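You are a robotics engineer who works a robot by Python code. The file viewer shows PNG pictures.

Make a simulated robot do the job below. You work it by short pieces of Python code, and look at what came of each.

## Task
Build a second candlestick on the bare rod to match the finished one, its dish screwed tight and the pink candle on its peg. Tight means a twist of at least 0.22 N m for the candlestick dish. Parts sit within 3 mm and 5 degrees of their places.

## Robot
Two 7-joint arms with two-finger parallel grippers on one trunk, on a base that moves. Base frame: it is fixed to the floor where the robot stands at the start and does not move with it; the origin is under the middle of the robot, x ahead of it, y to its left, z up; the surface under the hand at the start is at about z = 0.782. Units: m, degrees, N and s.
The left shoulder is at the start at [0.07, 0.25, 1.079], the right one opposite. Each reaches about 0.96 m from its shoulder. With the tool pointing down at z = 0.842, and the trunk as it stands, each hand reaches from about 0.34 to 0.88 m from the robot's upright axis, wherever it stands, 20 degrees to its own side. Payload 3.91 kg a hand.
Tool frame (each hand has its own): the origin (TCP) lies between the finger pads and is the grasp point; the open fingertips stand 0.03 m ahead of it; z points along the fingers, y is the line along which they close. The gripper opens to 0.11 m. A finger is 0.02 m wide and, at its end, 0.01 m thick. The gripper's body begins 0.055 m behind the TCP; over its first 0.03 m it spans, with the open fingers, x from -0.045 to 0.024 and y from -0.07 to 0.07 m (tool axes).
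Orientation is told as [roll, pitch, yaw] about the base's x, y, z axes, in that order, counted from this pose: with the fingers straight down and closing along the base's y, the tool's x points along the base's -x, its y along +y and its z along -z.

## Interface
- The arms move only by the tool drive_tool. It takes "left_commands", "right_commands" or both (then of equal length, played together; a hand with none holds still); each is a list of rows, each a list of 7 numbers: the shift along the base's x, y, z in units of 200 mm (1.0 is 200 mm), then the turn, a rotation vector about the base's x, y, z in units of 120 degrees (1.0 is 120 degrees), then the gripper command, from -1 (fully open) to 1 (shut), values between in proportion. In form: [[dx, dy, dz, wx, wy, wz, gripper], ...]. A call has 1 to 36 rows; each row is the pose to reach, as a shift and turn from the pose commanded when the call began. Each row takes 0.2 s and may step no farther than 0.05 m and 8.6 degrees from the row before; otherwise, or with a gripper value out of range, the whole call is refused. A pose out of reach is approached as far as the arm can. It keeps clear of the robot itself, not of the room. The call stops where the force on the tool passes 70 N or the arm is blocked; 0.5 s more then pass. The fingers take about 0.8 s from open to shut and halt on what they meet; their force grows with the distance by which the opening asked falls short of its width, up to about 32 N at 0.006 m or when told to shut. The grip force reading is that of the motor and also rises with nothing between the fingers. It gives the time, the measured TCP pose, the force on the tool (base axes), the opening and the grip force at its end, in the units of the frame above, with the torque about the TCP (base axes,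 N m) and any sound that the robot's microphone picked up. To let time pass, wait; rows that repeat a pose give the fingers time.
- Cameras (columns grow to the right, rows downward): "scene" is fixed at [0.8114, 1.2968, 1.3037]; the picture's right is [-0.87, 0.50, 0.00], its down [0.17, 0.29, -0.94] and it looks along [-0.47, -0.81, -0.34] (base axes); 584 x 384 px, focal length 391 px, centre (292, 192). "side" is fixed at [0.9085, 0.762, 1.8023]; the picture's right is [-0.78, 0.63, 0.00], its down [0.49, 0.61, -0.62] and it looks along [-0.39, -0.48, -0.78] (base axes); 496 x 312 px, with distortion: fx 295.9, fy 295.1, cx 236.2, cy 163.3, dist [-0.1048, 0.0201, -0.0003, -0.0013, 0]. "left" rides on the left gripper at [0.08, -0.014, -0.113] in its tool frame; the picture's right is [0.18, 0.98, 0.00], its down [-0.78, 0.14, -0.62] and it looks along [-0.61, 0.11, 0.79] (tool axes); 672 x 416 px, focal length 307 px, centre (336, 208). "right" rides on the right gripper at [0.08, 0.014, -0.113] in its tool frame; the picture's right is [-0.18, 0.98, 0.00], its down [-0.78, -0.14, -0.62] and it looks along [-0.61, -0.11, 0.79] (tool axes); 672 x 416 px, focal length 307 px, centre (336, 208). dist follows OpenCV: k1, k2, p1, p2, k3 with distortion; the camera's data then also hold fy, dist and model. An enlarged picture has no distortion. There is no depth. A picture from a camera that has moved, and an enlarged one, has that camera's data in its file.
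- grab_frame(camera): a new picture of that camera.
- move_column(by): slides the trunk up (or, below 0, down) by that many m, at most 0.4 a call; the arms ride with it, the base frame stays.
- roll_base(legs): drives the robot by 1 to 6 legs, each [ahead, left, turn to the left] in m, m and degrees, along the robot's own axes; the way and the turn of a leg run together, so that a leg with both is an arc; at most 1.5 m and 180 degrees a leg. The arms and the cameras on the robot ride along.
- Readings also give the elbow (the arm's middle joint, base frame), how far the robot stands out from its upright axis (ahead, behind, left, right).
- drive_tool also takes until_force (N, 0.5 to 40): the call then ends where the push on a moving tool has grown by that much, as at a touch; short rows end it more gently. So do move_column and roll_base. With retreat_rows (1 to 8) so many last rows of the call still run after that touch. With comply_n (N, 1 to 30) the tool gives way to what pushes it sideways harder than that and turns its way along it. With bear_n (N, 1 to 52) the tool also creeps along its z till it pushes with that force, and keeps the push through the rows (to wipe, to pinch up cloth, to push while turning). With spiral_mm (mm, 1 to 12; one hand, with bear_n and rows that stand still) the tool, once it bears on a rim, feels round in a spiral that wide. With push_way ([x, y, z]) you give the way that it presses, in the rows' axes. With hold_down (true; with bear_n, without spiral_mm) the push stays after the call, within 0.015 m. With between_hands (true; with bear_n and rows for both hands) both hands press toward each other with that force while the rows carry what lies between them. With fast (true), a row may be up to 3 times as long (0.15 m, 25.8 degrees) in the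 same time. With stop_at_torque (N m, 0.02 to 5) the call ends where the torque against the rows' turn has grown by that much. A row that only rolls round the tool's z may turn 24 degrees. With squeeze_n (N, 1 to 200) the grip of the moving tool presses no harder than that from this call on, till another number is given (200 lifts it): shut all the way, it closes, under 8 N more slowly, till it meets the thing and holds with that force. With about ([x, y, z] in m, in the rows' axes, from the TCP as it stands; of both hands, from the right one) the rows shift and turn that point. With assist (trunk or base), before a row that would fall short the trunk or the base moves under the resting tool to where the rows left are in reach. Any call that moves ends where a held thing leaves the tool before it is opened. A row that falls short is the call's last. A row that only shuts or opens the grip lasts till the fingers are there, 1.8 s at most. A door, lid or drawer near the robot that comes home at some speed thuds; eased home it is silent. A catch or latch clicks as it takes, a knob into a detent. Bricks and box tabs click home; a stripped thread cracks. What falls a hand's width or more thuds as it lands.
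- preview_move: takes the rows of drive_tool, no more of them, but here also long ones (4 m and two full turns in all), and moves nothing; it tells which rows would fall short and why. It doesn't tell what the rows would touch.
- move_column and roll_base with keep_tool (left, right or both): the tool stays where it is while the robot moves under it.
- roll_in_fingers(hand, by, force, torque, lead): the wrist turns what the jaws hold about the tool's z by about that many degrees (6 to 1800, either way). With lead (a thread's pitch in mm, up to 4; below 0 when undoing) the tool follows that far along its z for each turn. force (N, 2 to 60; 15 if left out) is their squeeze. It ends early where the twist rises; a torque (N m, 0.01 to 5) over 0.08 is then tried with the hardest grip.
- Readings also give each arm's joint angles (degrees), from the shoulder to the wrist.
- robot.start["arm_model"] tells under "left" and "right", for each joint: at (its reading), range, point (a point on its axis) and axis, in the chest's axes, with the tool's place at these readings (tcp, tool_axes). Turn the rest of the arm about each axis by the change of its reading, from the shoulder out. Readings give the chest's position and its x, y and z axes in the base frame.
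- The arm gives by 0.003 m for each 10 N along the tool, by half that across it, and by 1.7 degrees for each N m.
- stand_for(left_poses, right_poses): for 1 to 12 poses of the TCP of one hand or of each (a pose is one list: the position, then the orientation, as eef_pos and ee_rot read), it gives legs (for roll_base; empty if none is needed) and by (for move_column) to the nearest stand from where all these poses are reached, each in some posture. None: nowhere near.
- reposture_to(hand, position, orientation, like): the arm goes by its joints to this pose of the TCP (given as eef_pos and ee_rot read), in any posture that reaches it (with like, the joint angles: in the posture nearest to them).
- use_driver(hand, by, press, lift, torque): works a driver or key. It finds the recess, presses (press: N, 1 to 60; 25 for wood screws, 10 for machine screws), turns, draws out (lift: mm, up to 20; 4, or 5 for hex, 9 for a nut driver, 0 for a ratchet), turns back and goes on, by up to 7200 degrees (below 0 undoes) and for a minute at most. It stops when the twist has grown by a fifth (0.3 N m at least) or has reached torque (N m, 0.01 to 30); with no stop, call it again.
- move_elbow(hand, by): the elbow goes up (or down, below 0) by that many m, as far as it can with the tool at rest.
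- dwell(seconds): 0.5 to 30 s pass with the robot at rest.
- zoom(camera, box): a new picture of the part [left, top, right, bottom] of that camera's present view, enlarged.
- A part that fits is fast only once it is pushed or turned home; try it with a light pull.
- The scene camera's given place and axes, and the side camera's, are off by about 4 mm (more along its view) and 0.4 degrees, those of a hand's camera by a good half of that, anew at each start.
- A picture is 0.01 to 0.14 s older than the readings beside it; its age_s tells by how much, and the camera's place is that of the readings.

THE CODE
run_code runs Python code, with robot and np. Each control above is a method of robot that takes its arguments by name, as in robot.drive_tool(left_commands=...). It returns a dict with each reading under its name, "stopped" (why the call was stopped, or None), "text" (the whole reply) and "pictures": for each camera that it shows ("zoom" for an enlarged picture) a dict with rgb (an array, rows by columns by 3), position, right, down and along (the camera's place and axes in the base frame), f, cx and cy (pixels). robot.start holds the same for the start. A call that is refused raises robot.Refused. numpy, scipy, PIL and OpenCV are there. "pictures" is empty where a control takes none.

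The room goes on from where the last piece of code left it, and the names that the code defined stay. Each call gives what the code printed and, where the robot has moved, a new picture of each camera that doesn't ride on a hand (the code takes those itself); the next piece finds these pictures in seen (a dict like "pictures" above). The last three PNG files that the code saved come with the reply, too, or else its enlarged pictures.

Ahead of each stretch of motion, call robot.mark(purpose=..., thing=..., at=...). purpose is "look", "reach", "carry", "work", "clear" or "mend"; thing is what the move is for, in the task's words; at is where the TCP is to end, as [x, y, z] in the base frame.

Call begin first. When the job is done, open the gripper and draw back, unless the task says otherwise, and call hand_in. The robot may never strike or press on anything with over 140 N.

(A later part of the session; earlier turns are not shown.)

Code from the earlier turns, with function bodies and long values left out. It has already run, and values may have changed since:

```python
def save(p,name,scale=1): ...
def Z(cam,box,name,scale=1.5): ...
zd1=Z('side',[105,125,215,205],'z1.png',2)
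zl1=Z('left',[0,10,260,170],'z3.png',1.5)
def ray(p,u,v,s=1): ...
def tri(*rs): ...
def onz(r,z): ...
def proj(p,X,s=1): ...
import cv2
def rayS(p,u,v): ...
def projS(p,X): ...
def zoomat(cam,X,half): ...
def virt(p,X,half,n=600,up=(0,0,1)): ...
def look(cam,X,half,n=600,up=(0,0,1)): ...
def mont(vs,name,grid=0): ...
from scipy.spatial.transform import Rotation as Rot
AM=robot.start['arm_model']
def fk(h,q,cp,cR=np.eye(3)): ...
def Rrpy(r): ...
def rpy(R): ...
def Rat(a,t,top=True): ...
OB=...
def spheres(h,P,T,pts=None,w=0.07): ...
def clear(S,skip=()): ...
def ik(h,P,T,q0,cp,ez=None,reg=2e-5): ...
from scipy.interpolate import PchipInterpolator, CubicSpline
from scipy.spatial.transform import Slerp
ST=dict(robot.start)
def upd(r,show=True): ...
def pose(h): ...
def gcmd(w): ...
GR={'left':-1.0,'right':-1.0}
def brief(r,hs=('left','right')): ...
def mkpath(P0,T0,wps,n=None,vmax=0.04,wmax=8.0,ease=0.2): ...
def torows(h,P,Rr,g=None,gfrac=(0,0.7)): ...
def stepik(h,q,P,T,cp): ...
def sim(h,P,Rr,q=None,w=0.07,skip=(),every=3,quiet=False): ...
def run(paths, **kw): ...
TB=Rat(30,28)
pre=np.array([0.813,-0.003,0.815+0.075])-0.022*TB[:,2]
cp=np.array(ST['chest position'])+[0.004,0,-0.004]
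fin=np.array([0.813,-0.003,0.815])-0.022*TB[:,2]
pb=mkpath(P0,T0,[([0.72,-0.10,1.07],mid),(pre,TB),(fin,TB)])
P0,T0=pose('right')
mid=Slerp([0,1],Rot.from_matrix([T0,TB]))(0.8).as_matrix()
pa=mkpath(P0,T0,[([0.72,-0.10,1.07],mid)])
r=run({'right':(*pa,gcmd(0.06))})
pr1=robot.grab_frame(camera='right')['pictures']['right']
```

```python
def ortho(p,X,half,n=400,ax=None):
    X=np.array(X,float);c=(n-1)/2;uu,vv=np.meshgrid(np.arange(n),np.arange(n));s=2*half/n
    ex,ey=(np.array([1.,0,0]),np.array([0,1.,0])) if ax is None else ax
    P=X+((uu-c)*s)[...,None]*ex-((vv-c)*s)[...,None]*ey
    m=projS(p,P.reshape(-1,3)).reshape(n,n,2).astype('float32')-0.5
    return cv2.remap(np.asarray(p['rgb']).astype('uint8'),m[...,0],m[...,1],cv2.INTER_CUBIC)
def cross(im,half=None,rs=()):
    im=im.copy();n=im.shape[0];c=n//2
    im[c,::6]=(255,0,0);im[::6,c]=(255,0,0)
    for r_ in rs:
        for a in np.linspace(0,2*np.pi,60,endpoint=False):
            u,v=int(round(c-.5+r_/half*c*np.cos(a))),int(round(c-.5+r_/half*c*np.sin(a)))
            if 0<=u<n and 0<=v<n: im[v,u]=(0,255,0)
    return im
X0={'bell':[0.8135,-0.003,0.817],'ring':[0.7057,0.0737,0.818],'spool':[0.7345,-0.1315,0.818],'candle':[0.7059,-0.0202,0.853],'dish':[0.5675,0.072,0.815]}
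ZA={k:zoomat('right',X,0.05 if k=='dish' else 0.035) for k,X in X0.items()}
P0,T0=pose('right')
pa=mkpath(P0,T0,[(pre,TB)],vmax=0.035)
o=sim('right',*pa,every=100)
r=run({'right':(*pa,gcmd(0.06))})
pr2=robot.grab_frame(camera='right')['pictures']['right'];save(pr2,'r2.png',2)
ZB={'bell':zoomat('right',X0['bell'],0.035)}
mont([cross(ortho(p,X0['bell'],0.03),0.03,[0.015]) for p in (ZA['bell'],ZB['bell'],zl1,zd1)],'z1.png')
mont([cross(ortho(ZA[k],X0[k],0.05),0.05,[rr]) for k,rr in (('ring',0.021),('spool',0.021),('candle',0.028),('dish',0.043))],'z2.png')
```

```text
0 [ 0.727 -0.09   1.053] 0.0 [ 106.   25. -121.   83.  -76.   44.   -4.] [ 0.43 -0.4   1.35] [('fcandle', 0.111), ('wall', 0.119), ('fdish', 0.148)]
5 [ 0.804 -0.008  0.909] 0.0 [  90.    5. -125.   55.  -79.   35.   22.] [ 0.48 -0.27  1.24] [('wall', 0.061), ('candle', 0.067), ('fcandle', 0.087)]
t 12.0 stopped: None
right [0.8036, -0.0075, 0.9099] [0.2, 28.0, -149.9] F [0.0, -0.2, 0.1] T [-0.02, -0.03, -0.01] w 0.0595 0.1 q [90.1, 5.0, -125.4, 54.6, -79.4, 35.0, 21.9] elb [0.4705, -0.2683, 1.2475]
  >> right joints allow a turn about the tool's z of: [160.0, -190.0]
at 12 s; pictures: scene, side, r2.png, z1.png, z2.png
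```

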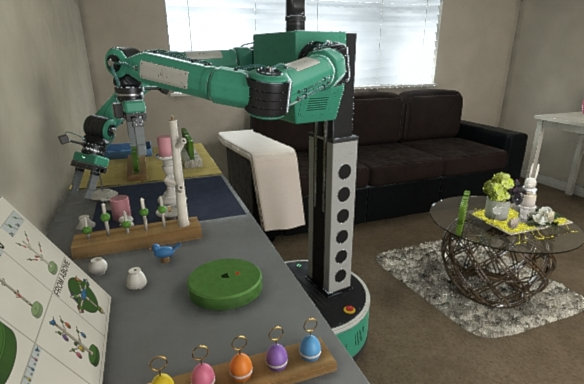

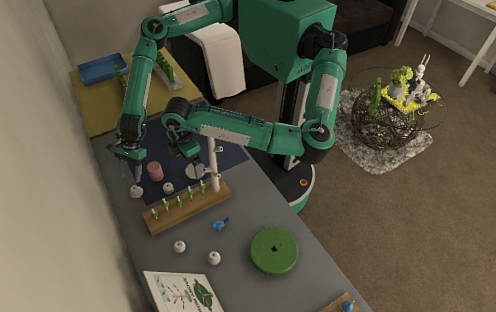

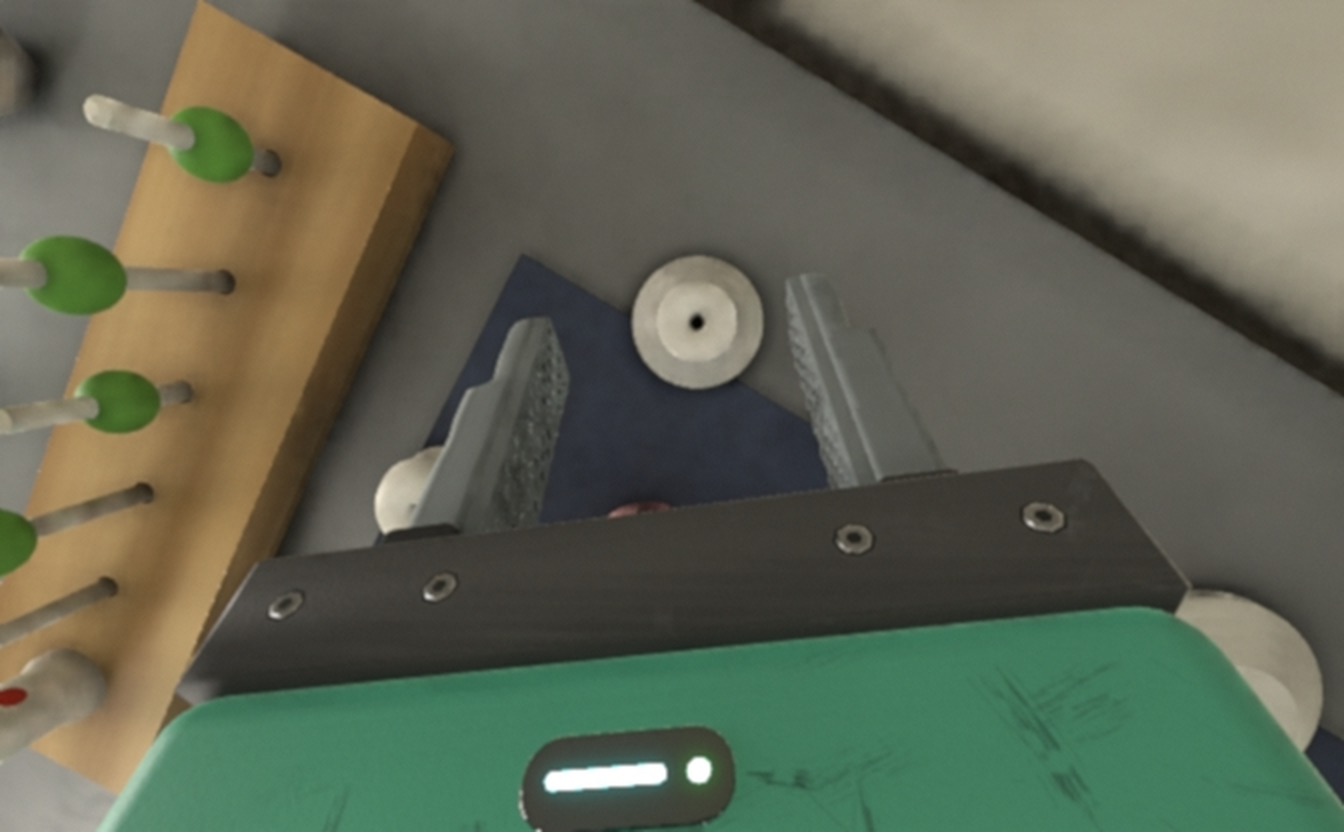

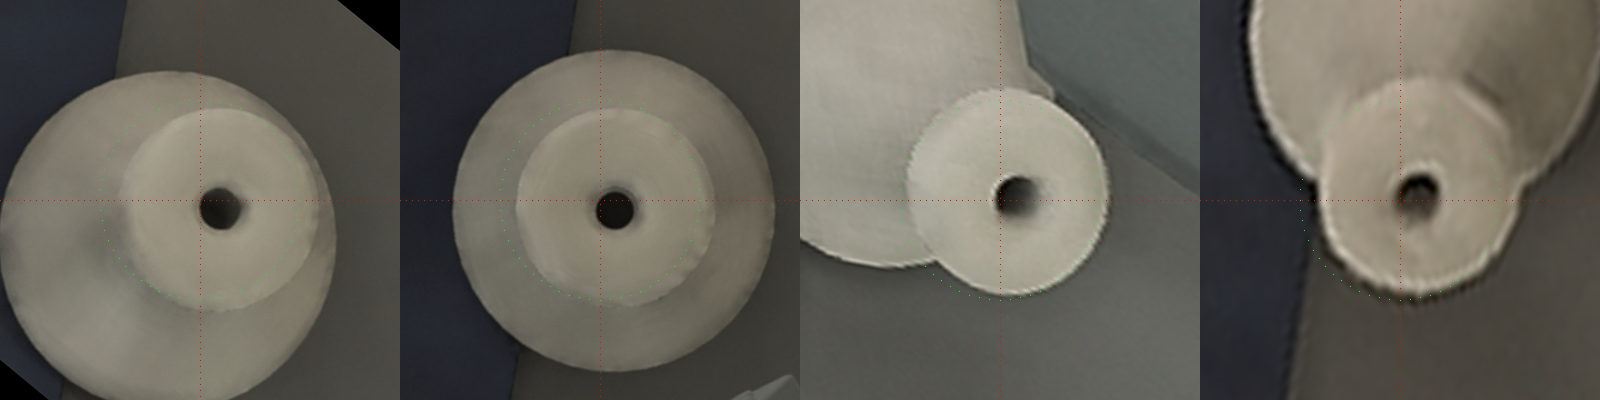

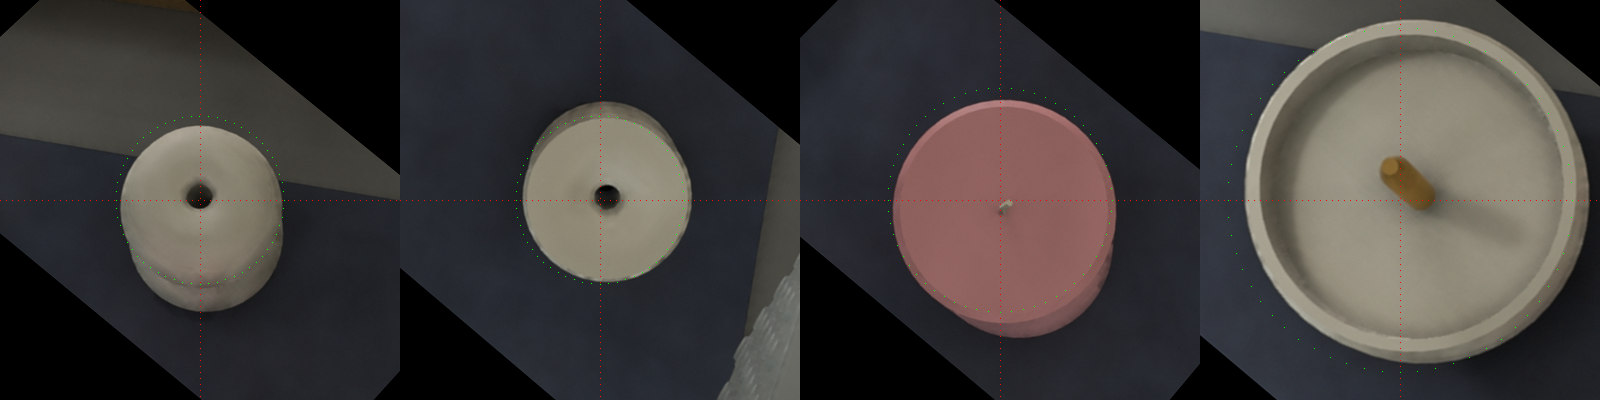

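```python
def draw(v,pts,col=(255,0,0),closed=False):
    uv=projS(v,np.array(pts));im=v['rgb']
    cv2.polylines(im,[np.round(uv*16).astype(np.int32)],closed,col,1,cv2.LINE_AA,4)
def circ(X,r_,e1=(1,0,0),e2=(0,1,0)):
    a=np.linspace(0,2*np.pi,48);return np.array(X)+r_*(np.outer(np.cos(a),e1)+np.outer(np.sin(a),e2))
def drawpads(v,h):
    P,T=pose(h);w=ST[h+'_grip_width']
    for sg in(-1,1): draw(v,np.array([[-.01,sg*w/2,-0.02],[-.01,sg*w/2,.03],[.01,sg*w/2,.03],[.01,sg*w/2,-0.02]])@T.T+P)
P,T=pose('right')
va=look('right',P+T[:,2]*0.02,0.05,700,up=T[:,0]);drawpads(va,'right')
vb=look('scene',[0.8157,-0.004,0.85],0.075,700);drawpads(vb,'right');draw(vb,circ([0.8157,-0.004,0.8145],0.015),(0,255,0));draw(vb,circ([0.8157,-0.004,0.786],0.0275),(0,255,0))
mont([va,vb],'z1.png')
```

```text
at 12 s; pictures: z1.png
```

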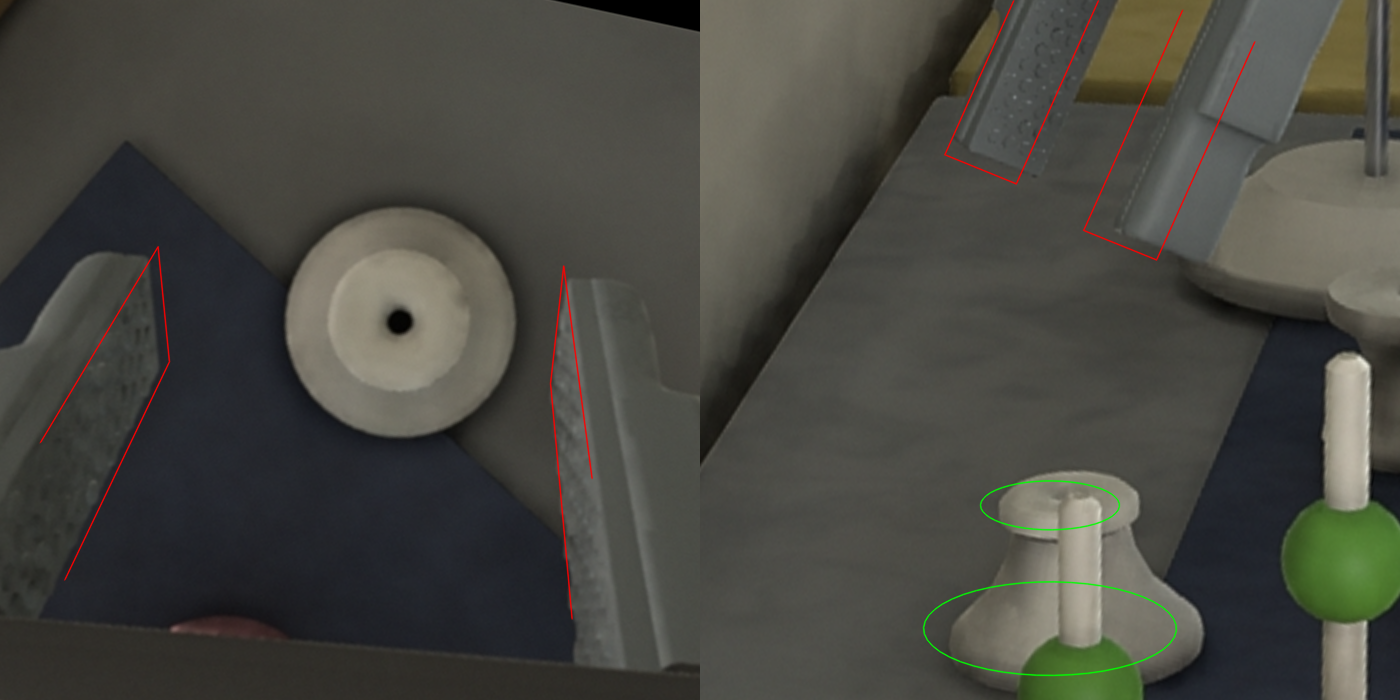

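```python
nrm=np.array([0.987,-0.161,0])
Rt=Rot.from_rotvec(np.cross([0,0,1],nrm)*np.radians(2.8)).as_matrix()
Tg=Rt@Rat(30,30);gp=np.array([-0.002,0,0.023])
G=np.array([0.8155,-0.004,0.8138])
P0,T0=pose('right')
pa=mkpath(P0,T0,[(G-Tg@gp,Tg)],vmax=0.02)
o=sim('right',*pa,every=100,w=0.045)
r=run({'right':(*pa,gcmd(0.044))})
P,T=pose('right');print(P+T@gp)
va=look('right',P+T@gp,0.04,700,up=T[:,0]);drawpads(va,'right');draw(va,circ(P+T@gp,0.015),(0,255,0))
vb=look('scene',[0.8157,-0.004,0.82],0.06,700);drawpads(vb,'right')
mont([va,vb],'z1.png')
```

```text
0 [ 0.805 -0.008  0.894] 0.0 [  88.    4. -125.   52.  -79.   35.   20.] [ 0.47 -0.26  1.23] [('wall', 0.06), ('candle', 0.061), ('fcandle', 0.077)]
3 [ 0.808 -0.009  0.835] 0.0 [  80.    2. -122.   43.  -76.   33.   12.] [ 0.47 -0.25  1.18] [('candle', 0.019), ('fcandle', 0.037), ('wall', 0.054)]
t 14.1 stopped: None
right [0.8092, -0.0089, 0.8359] [-2.1, 28.0, -150.9] F [0.4, -0.2, -0.2] T [0.02, 0.0, -0.01] w 0.0436 0.1 q [80.1, 2.3, -121.9, 43.0, -76.9, 33.0, 12.5] elb [0.4622, -0.2507, 1.1823]
  >> right joints allow a turn about the tool's z of: [170.0, -180.0]
[ 0.81667565 -0.00377455  0.8146669 ]
at 14 s; pictures: scene, side, z1.png
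```

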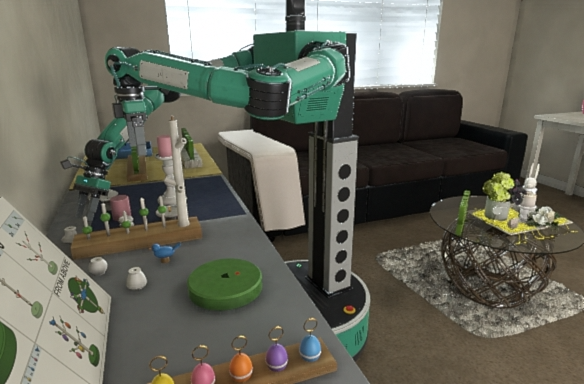

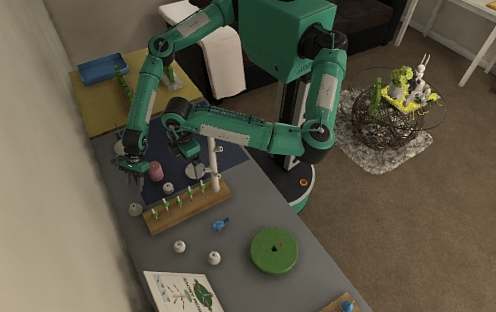

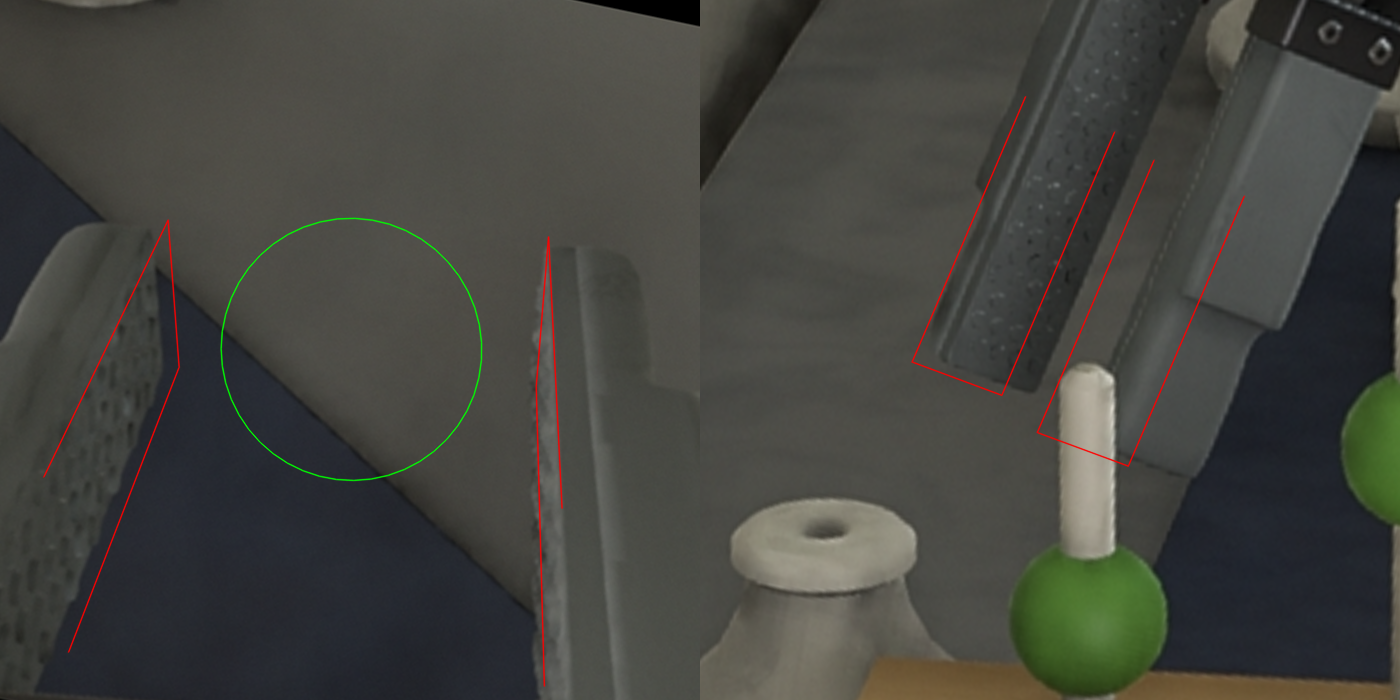

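```python
print(r['text'])
pr3=robot.grab_frame(camera='right')['pictures']['right'];save(pr3,'r3.png',1.5)
zd3=Z('side',[105,140,215,230],'z1.png',2)
pl3=robot.grab_frame(camera='left')['pictures']['left'];save(pl3,'l3.png',1.5)
```

```text
time: 14.1
left_eef_pos: [0.6606, 0.2121, 1.0844]
left_ee_rot: [0.0, 0.2, 0.0]
left_force: [0.4, 0.0, 0.2]
left_wrist_torque: [-0.01, 0.0, 0.0]
left_grip_width: 0.1099
left_grasp_force: 0.1
left_joint angles: [80.7, 36.3, -73.1, 86.9, 81.6, -100.7, 48.7]
left_elbow: [0.4001, 0.4696, 1.2109]
right_eef_pos: [0.8092, -0.0089, 0.8359]
right_ee_rot: [-2.1, 28.0, -150.9]
right_force: [0.4, -0.2, -0.2]
right_wrist_torque: [0.02, 0.0, -0.01]
right_grip_width: 0.0436
right_grasp_force: 0.1
right_joint angles: [80.1, 2.3, -121.9, 43.0, -76.9, 33.0, 12.5]
right_elbow: [0.4622, -0.2507, 1.1823]
right joints allow a turn about the tool's z of: [170.0, -180.0]
trunk travel left (down, up): [-0.694, 0.246]
robot x, y, heading: [0.0002, -0.0022, 0.1]
stands out: [0.852, 0.29, 0.555, 0.336]
chest position: [0.0053, -0.0003, 1.2602]
chest axes: [[1.0, 0.0, -0.005], [0.0, 1.0, -0.0009], [0.005, 0.0009, 1.0]]
at 14 s; pictures: r3.png, z1.png, l3.png
```

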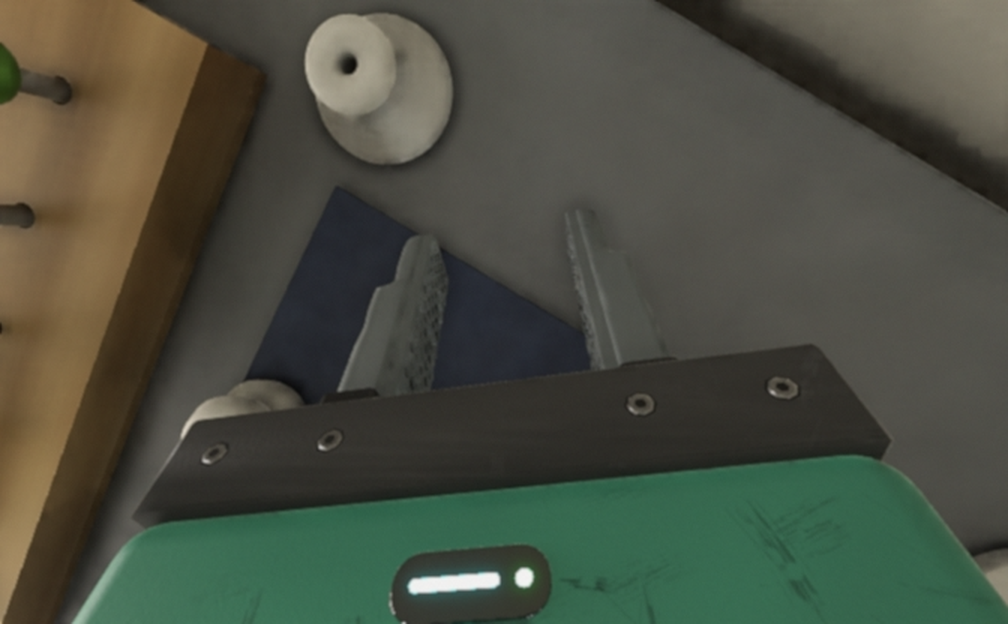

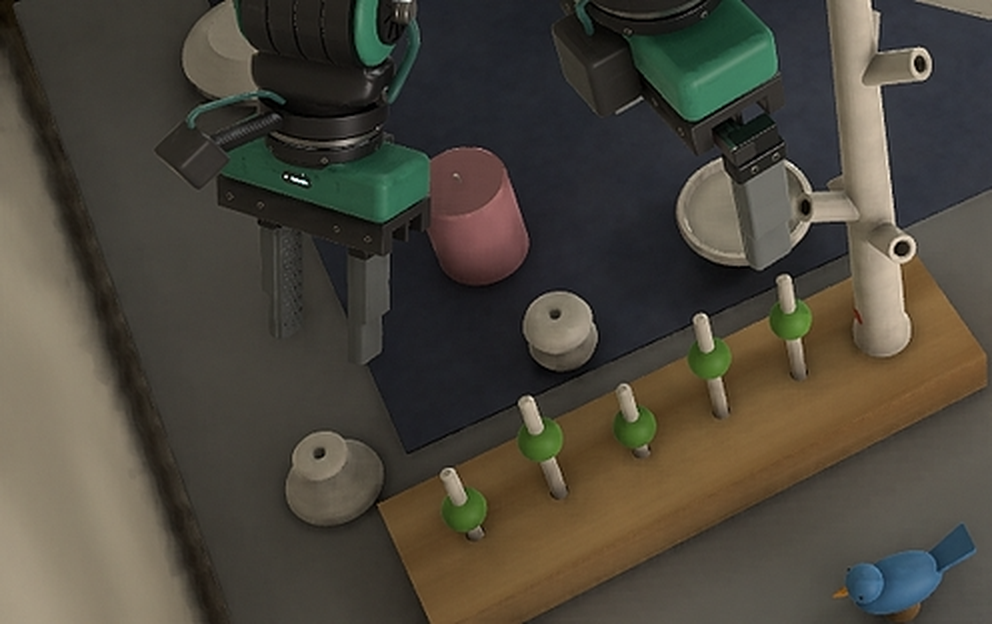

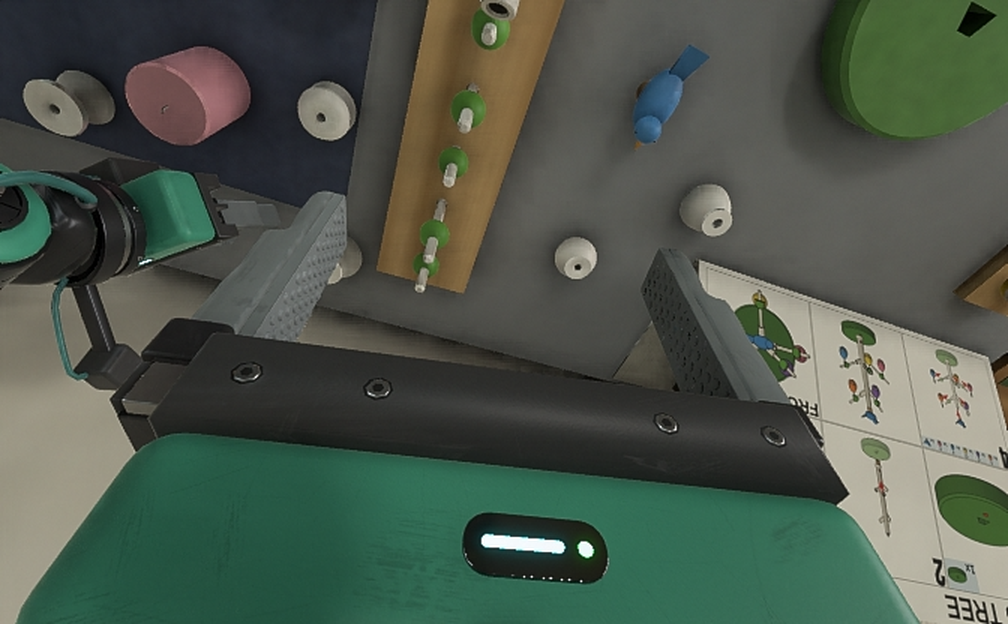

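```python
print(tri(ray(pr3,348,64,1.5),ray(zd3,319,453,2)),onz(ray(pr3,348,64,1.5),0.815))
OB['br4']=(0.811,0.169,0.013,0.882);OB['bird']=(0.64,0.335,0.04,0.835)
gp=np.array([-0.004,0,0.022])
def qturn(h,G,T,ang,q0,w=0.07):
    cR=Rot.from_euler('z',ang,degrees=True).as_matrix();cp=np.array(ST['chest position'])+[0.004,0,-0.004]
    P=G-T@gp
    q,e,pts=stepik(h,q0,cR.T@P,cR.T@T,cp)
    print(ang,q.round(0),round(e,4),(cR@pts[3]).round(2),clear(spheres(h,P,T,pts@cR.T,w)))
G=np.array([0.853,0.075,0.812])
for ang in(12,15,18): qturn('right',G,Rat(30,28),ang,ST['right_joint angles'])
```

```text
(array([0.857 , 0.0687, 0.8153]), [0.0005, 0.0005]) [0.8576 0.0688 0.815 ]
12 [  80.    6. -124.   39.  -77.   33.   19.] 0.0 [ 0.51 -0.18  1.18] [('wall', 0.032), ('br4', 0.034), ('fcandle', 0.041)]
15 [  82.   11. -127.   45.  -79.   31.   24.] 0.0 [ 0.53 -0.18  1.19] [('wall', 0.032), ('br4', 0.034), ('fcandle', 0.055)]
18 [  84.   16. -130.   50.  -81.   29.   29.] 0.0001 [ 0.54 -0.18  1.21] [('wall', 0.032), ('br4', 0.034), ('br3', 0.055)]
at 14 s; pictures: none, as the robot has not moved
```

```python
Tg=Rat(30,28);G=np.array([0.857,0.0687,0.812])
robot.mark(purpose='mend',thing='bell-shaped bead',at=(G-Tg@gp).tolist())
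P0,T0=pose('right')
pa=mkpath(P0,T0,[(np.array([0.835,0.03,0.88])-Tg@gp,Tg)],vmax=0.016,ease=0.4)
o=sim('right',*pa,every=2)
r=run({'right':(*pa,gcmd(0.072))})
r=upd(robot.roll_base(legs=[[0,0,15]],keep_tool='both'))
pr4=robot.grab_frame(camera='right')['pictures']['right'];save(pr4,'r4.png',1.5)
Xb=[0.857,0.0687,0.815]
vb=look('scene',[0.857,0.0687,0.80],0.04,480);draw(vb,circ([0.857-0.0047,0.0687,0.8125],0.015),(0,255,0));draw(vb,circ([0.857-0.0047,0.0687,0.784],0.0275),(0,255,0))
mont([cross(ortho(zoomat(c,Xb,0.035),Xb,0.03,480),0.03,[0.015]) for c in ('right','side')]+[vb],'z1.png')
```

```text
0 [ 0.811 -0.005  0.843] 0.0 [  80.    2. -122.   42.  -77.   34.   12.] [ 0.47 -0.25  1.18] [('candle', 0.026), ('fcandle', 0.04), ('wall', 0.052)]
2 [0.819 0.009 0.869] 0.0 [  82.    0. -121.   41.  -76.   36.   13.] [ 0.47 -0.23  1.19] [('wall', 0.048), ('fcandle', 0.052), ('candle', 0.053)]
4 [0.827 0.023 0.895] 0.0 [  84.   -2. -121.   39.  -75.   39.   12.] [ 0.47 -0.22  1.2 ] [('wall', 0.043), ('fcandle', 0.065), ('candle', 0.081)]
5 [0.829 0.027 0.901] 0.0 [  84.   -2. -120.   39.  -75.   39.   12.] [ 0.47 -0.22  1.21] [('wall', 0.042), ('fcandle', 0.069), ('br4', 0.08)]
t 15.8 stopped: None
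right [0.8287, 0.0265, 0.9008] [-0.3, 27.9, -150.0] F [0.7, -0.6, 0.3] T [-0.02, -0.04, 0.03] w 0.0707 0.1 q [84.2, -2.0, -119.8, 38.9, -75.7, 39.4, 11.9] elb [0.4652, -0.2195, 1.208]
  >> right joints allow a turn about the tool's z of: [170.0, -180.0]
time: 18.6
left_eef_pos: [0.662, 0.2099, 1.0842]
left_ee_rot: [-0.1, 0.2, 0.2]
left_force: [0.5, -0.7, -0.5]
left_wrist_torque: [-0.02, 0.02, -0.01]
left_grip_width: 0.1099
left_grasp_force: 0.0
left_joint angles: [83.5, 12.9, -75.6, 69.5, 79.4, -99.8, 40.3]
left_elbow: [0.3615, 0.4303, 1.221]
right_eef_pos: [0.8281, 0.0234, 0.9013]
right_ee_rot: [-0.2, 28.1, -150.1]
right_force: [-0.6, 0.5, -0.7]
right_wrist_torque: [0.01, -0.01, 0.02]
right_grip_width: 0.0707
right_grasp_force: 0.1
right_joint angles: [94.0, 20.8, -131.9, 64.8, -84.9, 30.5, 34.1]
right_elbow: [0.5332, -0.2494, 1.2732]
trunk travel left (down, up): [-0.694, 0.246]
robot x, y, heading: [0.0019, -0.0004, 15.2]
stands out: [0.843, 0.29, 0.401, 0.466]
chest position: [0.0054, 0.0018, 1.2581]
chest axes: [[0.9663, 0.2573, -0.0051], [-0.2573, 0.9663, 0.0005], [0.0051, 0.0008, 1.0]]
at 19 s; pictures: scene, side, r4.png, z1.png
```

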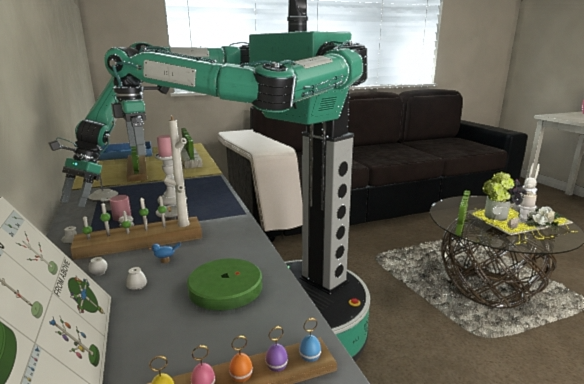

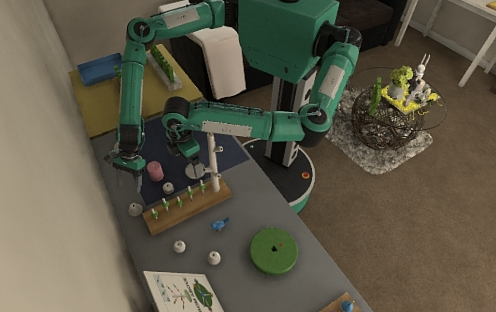

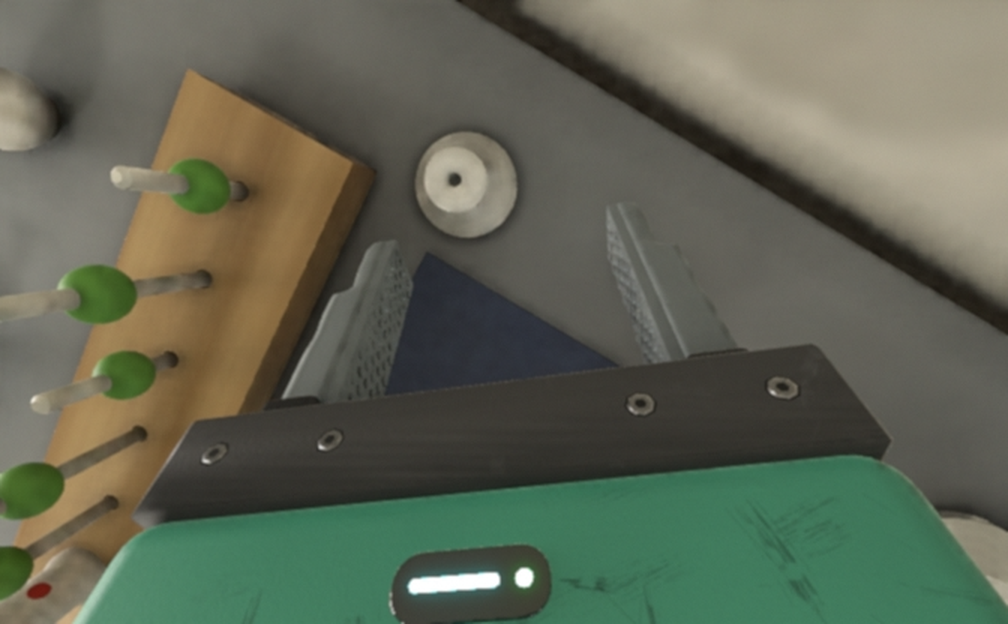

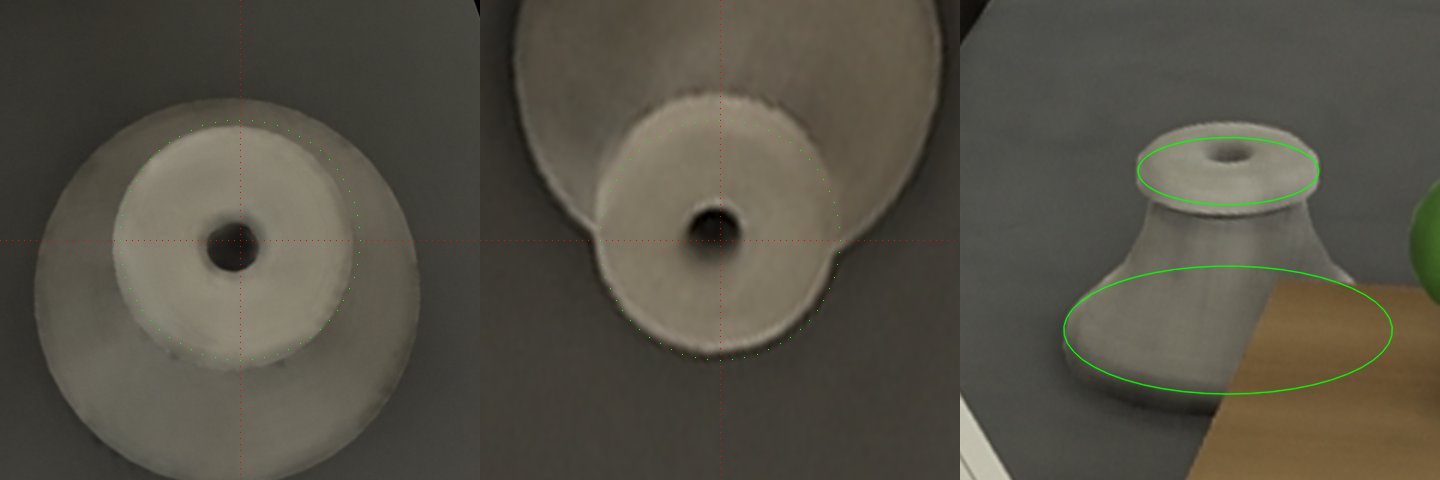

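```python
print(onz(ray(pr4,356,163,1.5),0.81),onz(ray(pr4,376,172,1.5),0.78),onz(ray(pr4,285,390,1.5),0.78))
def chest():
    cR=np.array(ST['chest axes']).T;return np.array(ST['chest position']),cR
print(chest())
def cframe():
    cR=Rot.from_euler('z',ST['robot x, y, heading'][2],degrees=True).as_matrix()
    return np.array(ST['chest position'])+cR@[0.004,0,-0.004],cR
def sim(h,P,Rr,q=None,w=0.07,skip=(),every=3,quiet=False):
    cp,cR=cframe();q=ST[h+'_joint angles'] if q is None else q;out=[]
    for i,(p,T) in enumerate(zip(P,Rr.as_matrix())):
        q,e,pts=stepik(h,q,cR.T@(p-cp),cR.T@T,np.zeros(3));pts=pts@cR.T+cp;S=spheres(h,p,T,pts,w);c=clear(S,skip);out.append((q,e,S,c))
        if not quiet and (i%every==0 or i==len(P)-1): print(i,p.round(3),round(e,3),q.round(0),pts[3].round(2),c)
    return out
def cat(*ps): return np.vstack([p[0] for p in ps]),Rot.concatenate([p[1] for p in ps])
def line(Pa,Pb,T,fr):
    return np.array([np.array(Pa)+(np.array(Pb)-Pa)*k for k in fr]),Rot.from_matrix([T]*len(fr))
def soft(n): 
    k=(np.arange(n)+1)/n;return 1-(1-k)**1.8
G=np.array([0.8561,0.068,0.8125]);Pg=G-Tg@gp
P0,T0=pose('right')
pa=cat(mkpath(P0,T0,[(Pg+[0,0,0.03],Tg)],vmax=0.012),line(Pg+[0,0,0.03],Pg,Tg,soft(6)))
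o=sim('right',*pa,every=4,w=0.062)
r=run({'right':(*pa,gcmd(0.063),(0,0.3))})
P,T=pose('right');print(P+T@gp)
va=look('right',P+T@gp,0.05,700,up=T[:,0]);drawpads(va,'right');draw(va,circ(P+T@gp,0.015),(0,255,0))
vb=look('scene',[0.857,0.068,0.81],0.05,700);drawpads(vb,'right')
mont([va,vb],'z1.png')
```

```text
[0.8467 0.1181 0.81  ] [0.8456 0.1188 0.78  ] [0.7021 0.133  0.78  ]
(array([0.0054, 0.0018, 1.2581]), array([[ 9.663e-01, -2.573e-01,  5.100e-03],
       [ 2.573e-01,  9.663e-01,  8.000e-04],
       [-5.100e-03,  5.000e-04,  1.000e+00]]))
0 [0.831 0.03  0.896] 0.0 [  93.   20. -131.   63.  -84.   31.   33.] [ 0.54 -0.24  1.26] [('wall', 0.04), ('br4', 0.081), ('candle', 0.085)]
4 [0.85  0.065 0.864] 0.0 [  86.   14. -128.   50.  -80.   32.   26.] [ 0.54 -0.2   1.22] [('wall', 0.027), ('br4', 0.054), ('br3', 0.064)]
8 [0.85  0.065 0.838] 0.0 [  83.   13. -127.   47.  -79.   31.   24.] [ 0.53 -0.19  1.2 ] [('wall', 0.027), ('br4', 0.042), ('fcandle', 0.061)]
10 [0.85  0.065 0.834] 0.0 [  82.   13. -127.   46.  -79.   31.   23.] [ 0.53 -0.19  1.19] [('wall', 0.027), ('br4', 0.04), ('fcandle', 0.057)]
t 21.8 stopped: None
right [0.8508, 0.0653, 0.833] [-0.3, 27.9, -150.2] F [0.6, -0.2, 0.7] T [0.03, 0.01, 0.0] w 0.0634 0.0 q [80.7, 13.0, -121.4, 45.1, -83.9, 33.3, 23.4] elb [0.5252, -0.1963, 1.1818]
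  >> right joints allow a turn about the tool's z of: [150.0, -190.0]
[0.8566082  0.06875913 0.8116857 ]
at 22 s; pictures: scene, side, z1.png
```

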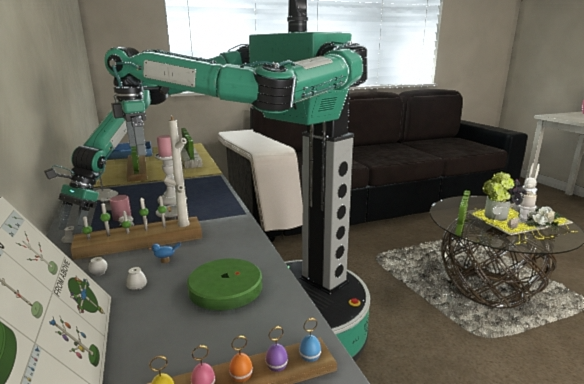

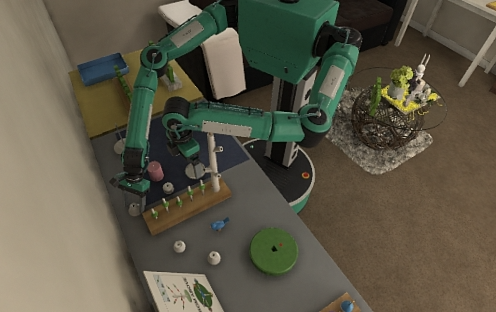

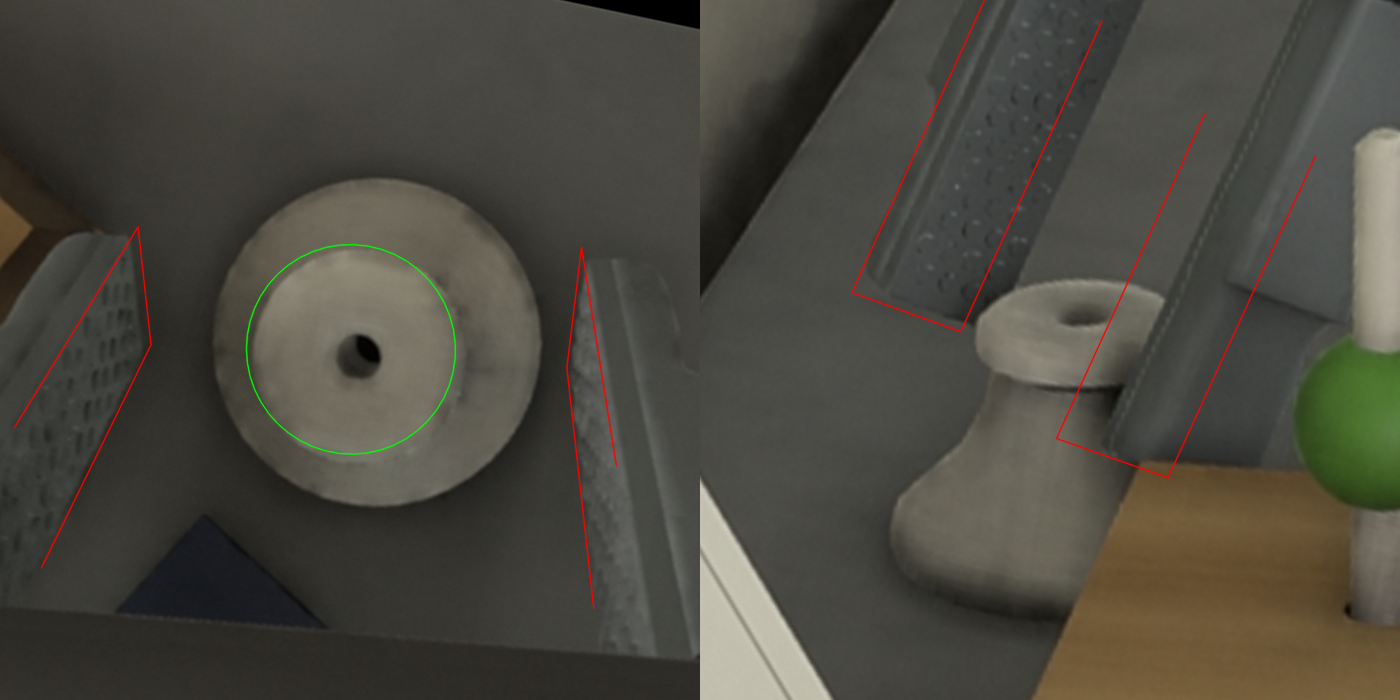

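```python
def grip(h,g,**kw):
    r=upd(robot.drive_tool(**{h+'_commands':[[0,0,0,0,0,0,g]]},**kw),False);GR[h]=g;brief(r,[h]);return r
robot.mark(purpose='reach',thing='bell-shaped bead',at=Pg.tolist())
r=grip('right',1.0,squeeze_n=7.5)
P,T=pose('right');print(P+T@gp)
va=look('right',P+T@gp,0.05,700,up=T[:,0]);drawpads(va,'right');draw(va,circ(P+T@gp,0.015),(0,255,0))
vb=look('scene',[0.857,0.068,0.81],0.05,700);drawpads(vb,'right')
mont([va,vb],'z1.png')
```

```text
t 24.5 stopped: None
right [0.8497, 0.066, 0.8358] [-0.2, 28.0, -150.1] F [-1.4, -0.8, 4.3] T [-0.03, 0.01, -0.05] w 0.0294 8.4 q [80.9, 13.0, -121.4, 45.2, -84.0, 33.4, 23.5] elb [0.5266, -0.194, 1.1868]
  >> right joints allow a turn about the tool's z of: [150.0, -190.0]
[0.8555536  0.06945456 0.81449739]
at 25 s; pictures: scene, side, z1.png
```

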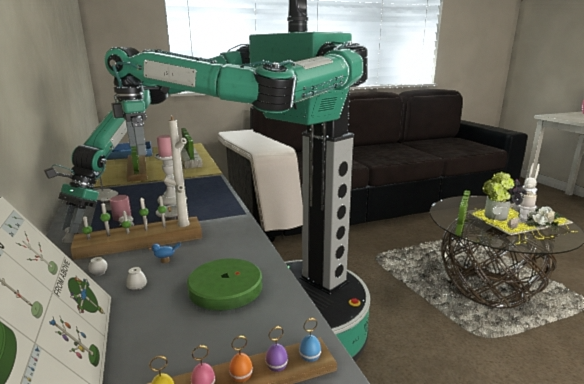

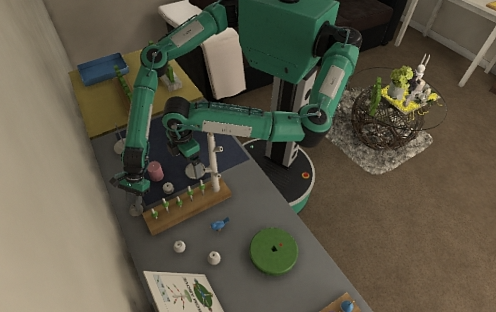

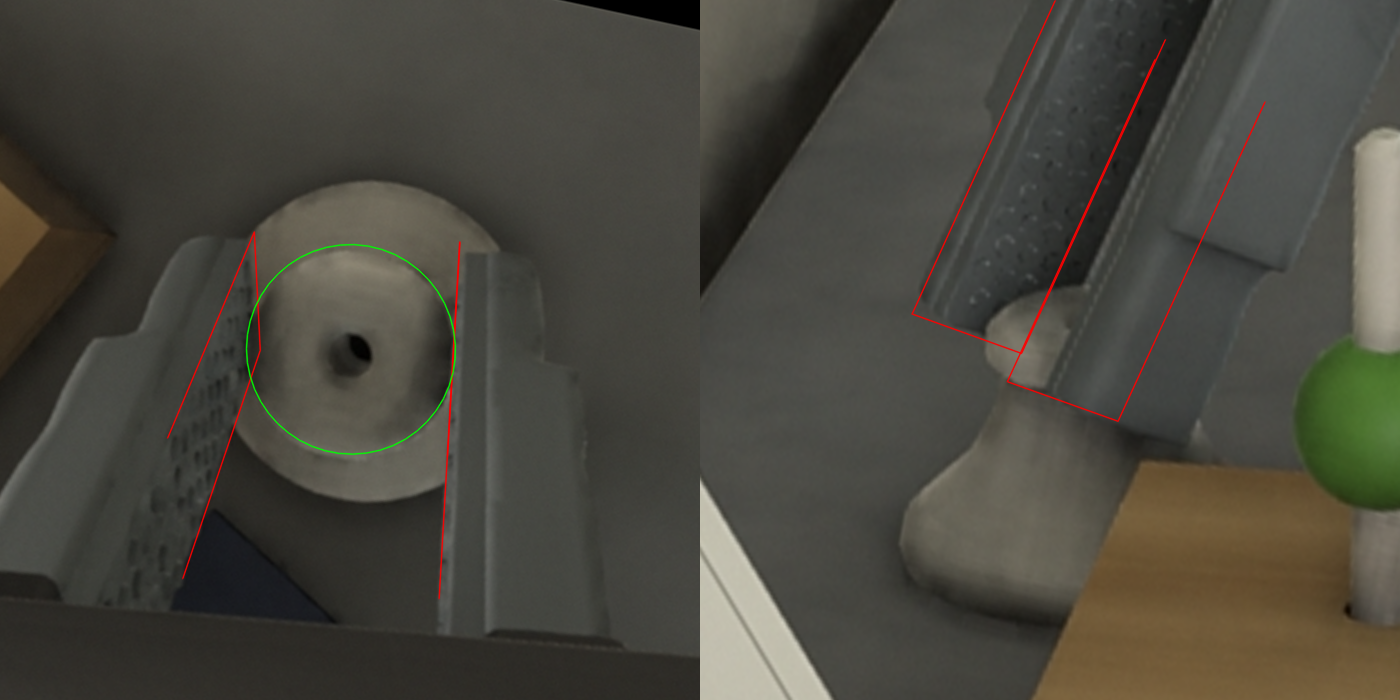

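```python
robot.mark(purpose='carry',thing='bell-shaped bead',at=[0.732,-0.266,0.862])
P0,T0=pose('right')
pa=line(P0,P0+[-0.002,-0.003,0.025],T0,[0.08,0.2,0.42,0.7,0.9,1])
r=run({'right':pa},squeeze_n=10)
P,T=pose('right');print(P+T@gp)
va=look('right',P+T@gp,0.05,700,up=T[:,0]);drawpads(va,'right');draw(va,circ(P+T@gp,0.015),(0,255,0))
vb=look('scene',P+T@gp,0.05,700);drawpads(vb,'right')
mont([va,vb],'z1.png')
```

```text
t 26.0 stopped: None
right [0.8472, 0.063, 0.8581] [-0.3, 28.0, -150.1] F [0.1, 0.2, -0.5] T [-0.01, 0.02, 0.01] w 0.0293 8.1 q [83.9, 14.9, -122.1, 50.0, -85.3, 34.3, 26.3] elb [0.5292, -0.2073, 1.2084]
  >> right joints allow a turn about the tool's z of: [150.0, -190.0]
[0.85303439 0.0664878  0.83679753]
at 26 s; pictures: scene, side, z1.png
```

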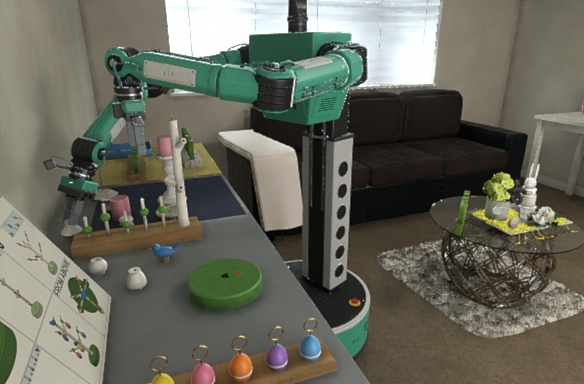

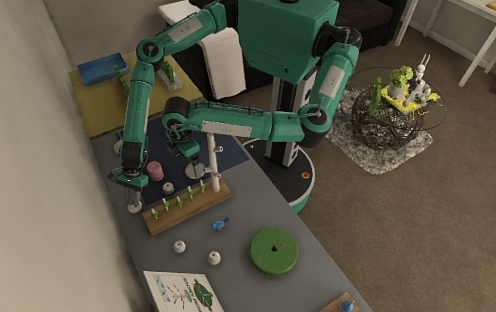

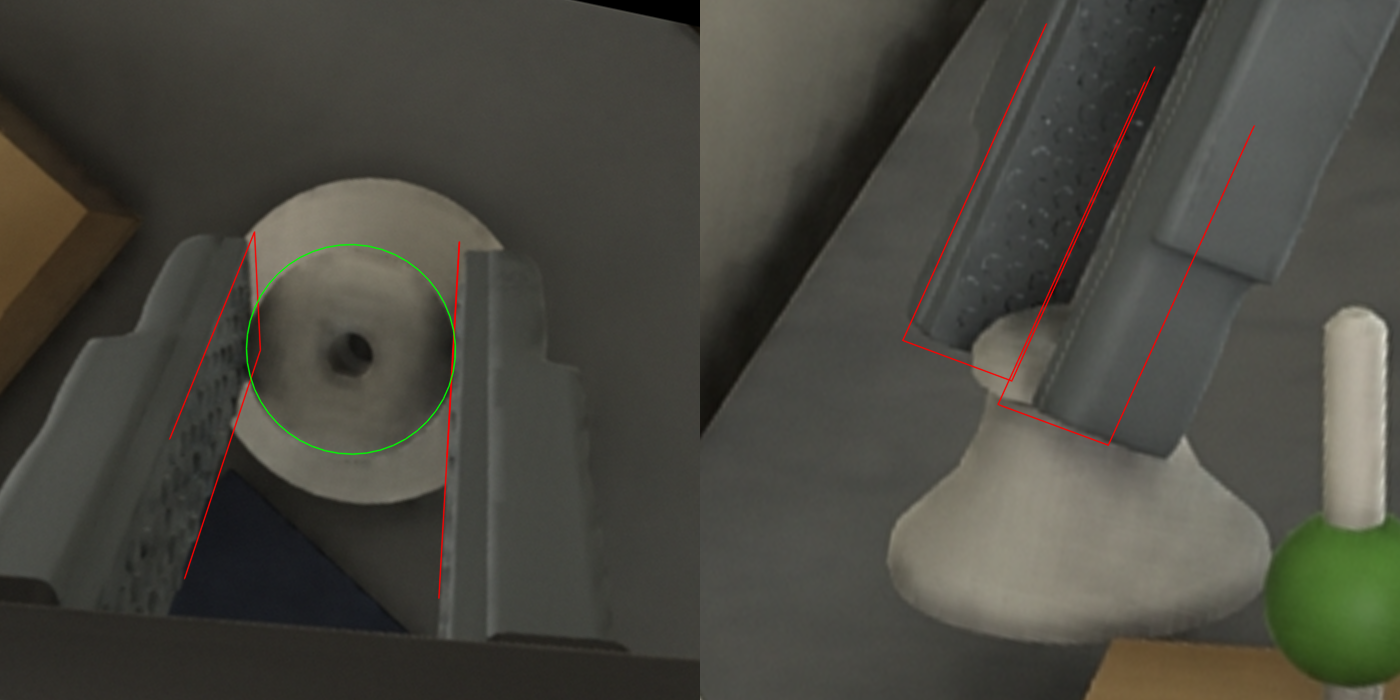

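```python
P0,T0=pose('right')
pa=mkpath(P0,T0,[(np.array([0.835,0.055,0.91])-Tg@gp,Tg),(np.array([0.768,0.002,1.0])-Tg@gp,Tg)],vmax=0.022,ease=0.35)
o=sim('right',*pa,every=4,w=0.03)
r=run({'right':pa})
r=upd(robot.roll_base(legs=[[0,0,-15]],keep_tool='left'),False);brief(r);print(r['robot x, y, heading'])
pr5=robot.grab_frame(camera='right')['pictures']['right'];save(pr5,'r5.png',1.5)
Xr=[0.738,-0.263,0.937]
ZR=[zoomat(c,Xr,0.03) for c in ('right','side','scene')]
VR=[virt(p,Xr,0.015,480) for p in ZR]
mont([cross(ortho(ZR[0],Xr,0.015,480))]+[cross(v['rgb']) for v in VR[1:]],'z1.png')
```

```text
0 [0.846 0.062 0.868] 0.0 [  85.   16. -123.   52.  -86.   35.   28.] [ 0.54 -0.21  1.21] [('wall', 0.031), ('br4', 0.061), ('br3', 0.064)]
4 [0.825 0.049 0.941] 0.0 [  95.   22. -125.   67.  -89.   38.   36.] [ 0.54 -0.25  1.28] [('wall', 0.05), ('br4', 0.085), ('br3', 0.102)]
8 [0.778 0.012 1.007] 0.0 [ 105.   30. -127.   84.  -93.   40.   44.] [ 0.52 -0.31  1.34] [('wall', 0.09), ('candle', 0.132), ('br3', 0.142)]
10 [ 7.620e-01 -1.000e-03  1.021e+00] 0.0 [ 108.   33. -128.   89.  -95.   41.   46.] [ 0.51 -0.33  1.35] [('wall', 0.104), ('candle', 0.139), ('fcandle', 0.151)]
t 28.8 stopped: None
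right [0.7625, -0.0022, 1.0228] [0.3, 28.0, -149.9] F [0.6, 0.4, -0.3] T [-0.01, 0.0, 0.01] w 0.0293 8.7 q [105.7, 33.8, -124.1, 88.8, -97.2, 43.8, 45.8] elb [0.5066, -0.3423, 1.3419]
  >> right joints allow a turn about the tool's z of: [130.0, -210.0]
t 31.4 stopped: None
left [0.6618, 0.2086, 1.0858] [-0.3, 0.1, 0.1] F [0.1, -0.1, 0.1] T [-0.02, 0.02, 0.01] w 0.1099 0.0 q [79.9, 36.1, -71.7, 86.8, 80.9, -101.4, 48.9] elb [0.4017, 0.4677, 1.2067]
right [0.7333, -0.2002, 1.0231] [0.2, 28.0, -165.0] F [1.0, -0.3, 0.2] T [0.02, 0.0, -0.02] w 0.0293 8.8 q [105.7, 33.8, -124.1, 88.8, -97.2, 43.8, 45.7] elb [0.4008, -0.4625, 1.3392]
[-0.0008, -0.0013, -0.2]
at 31 s; pictures: scene, side, r5.png, z1.png
```

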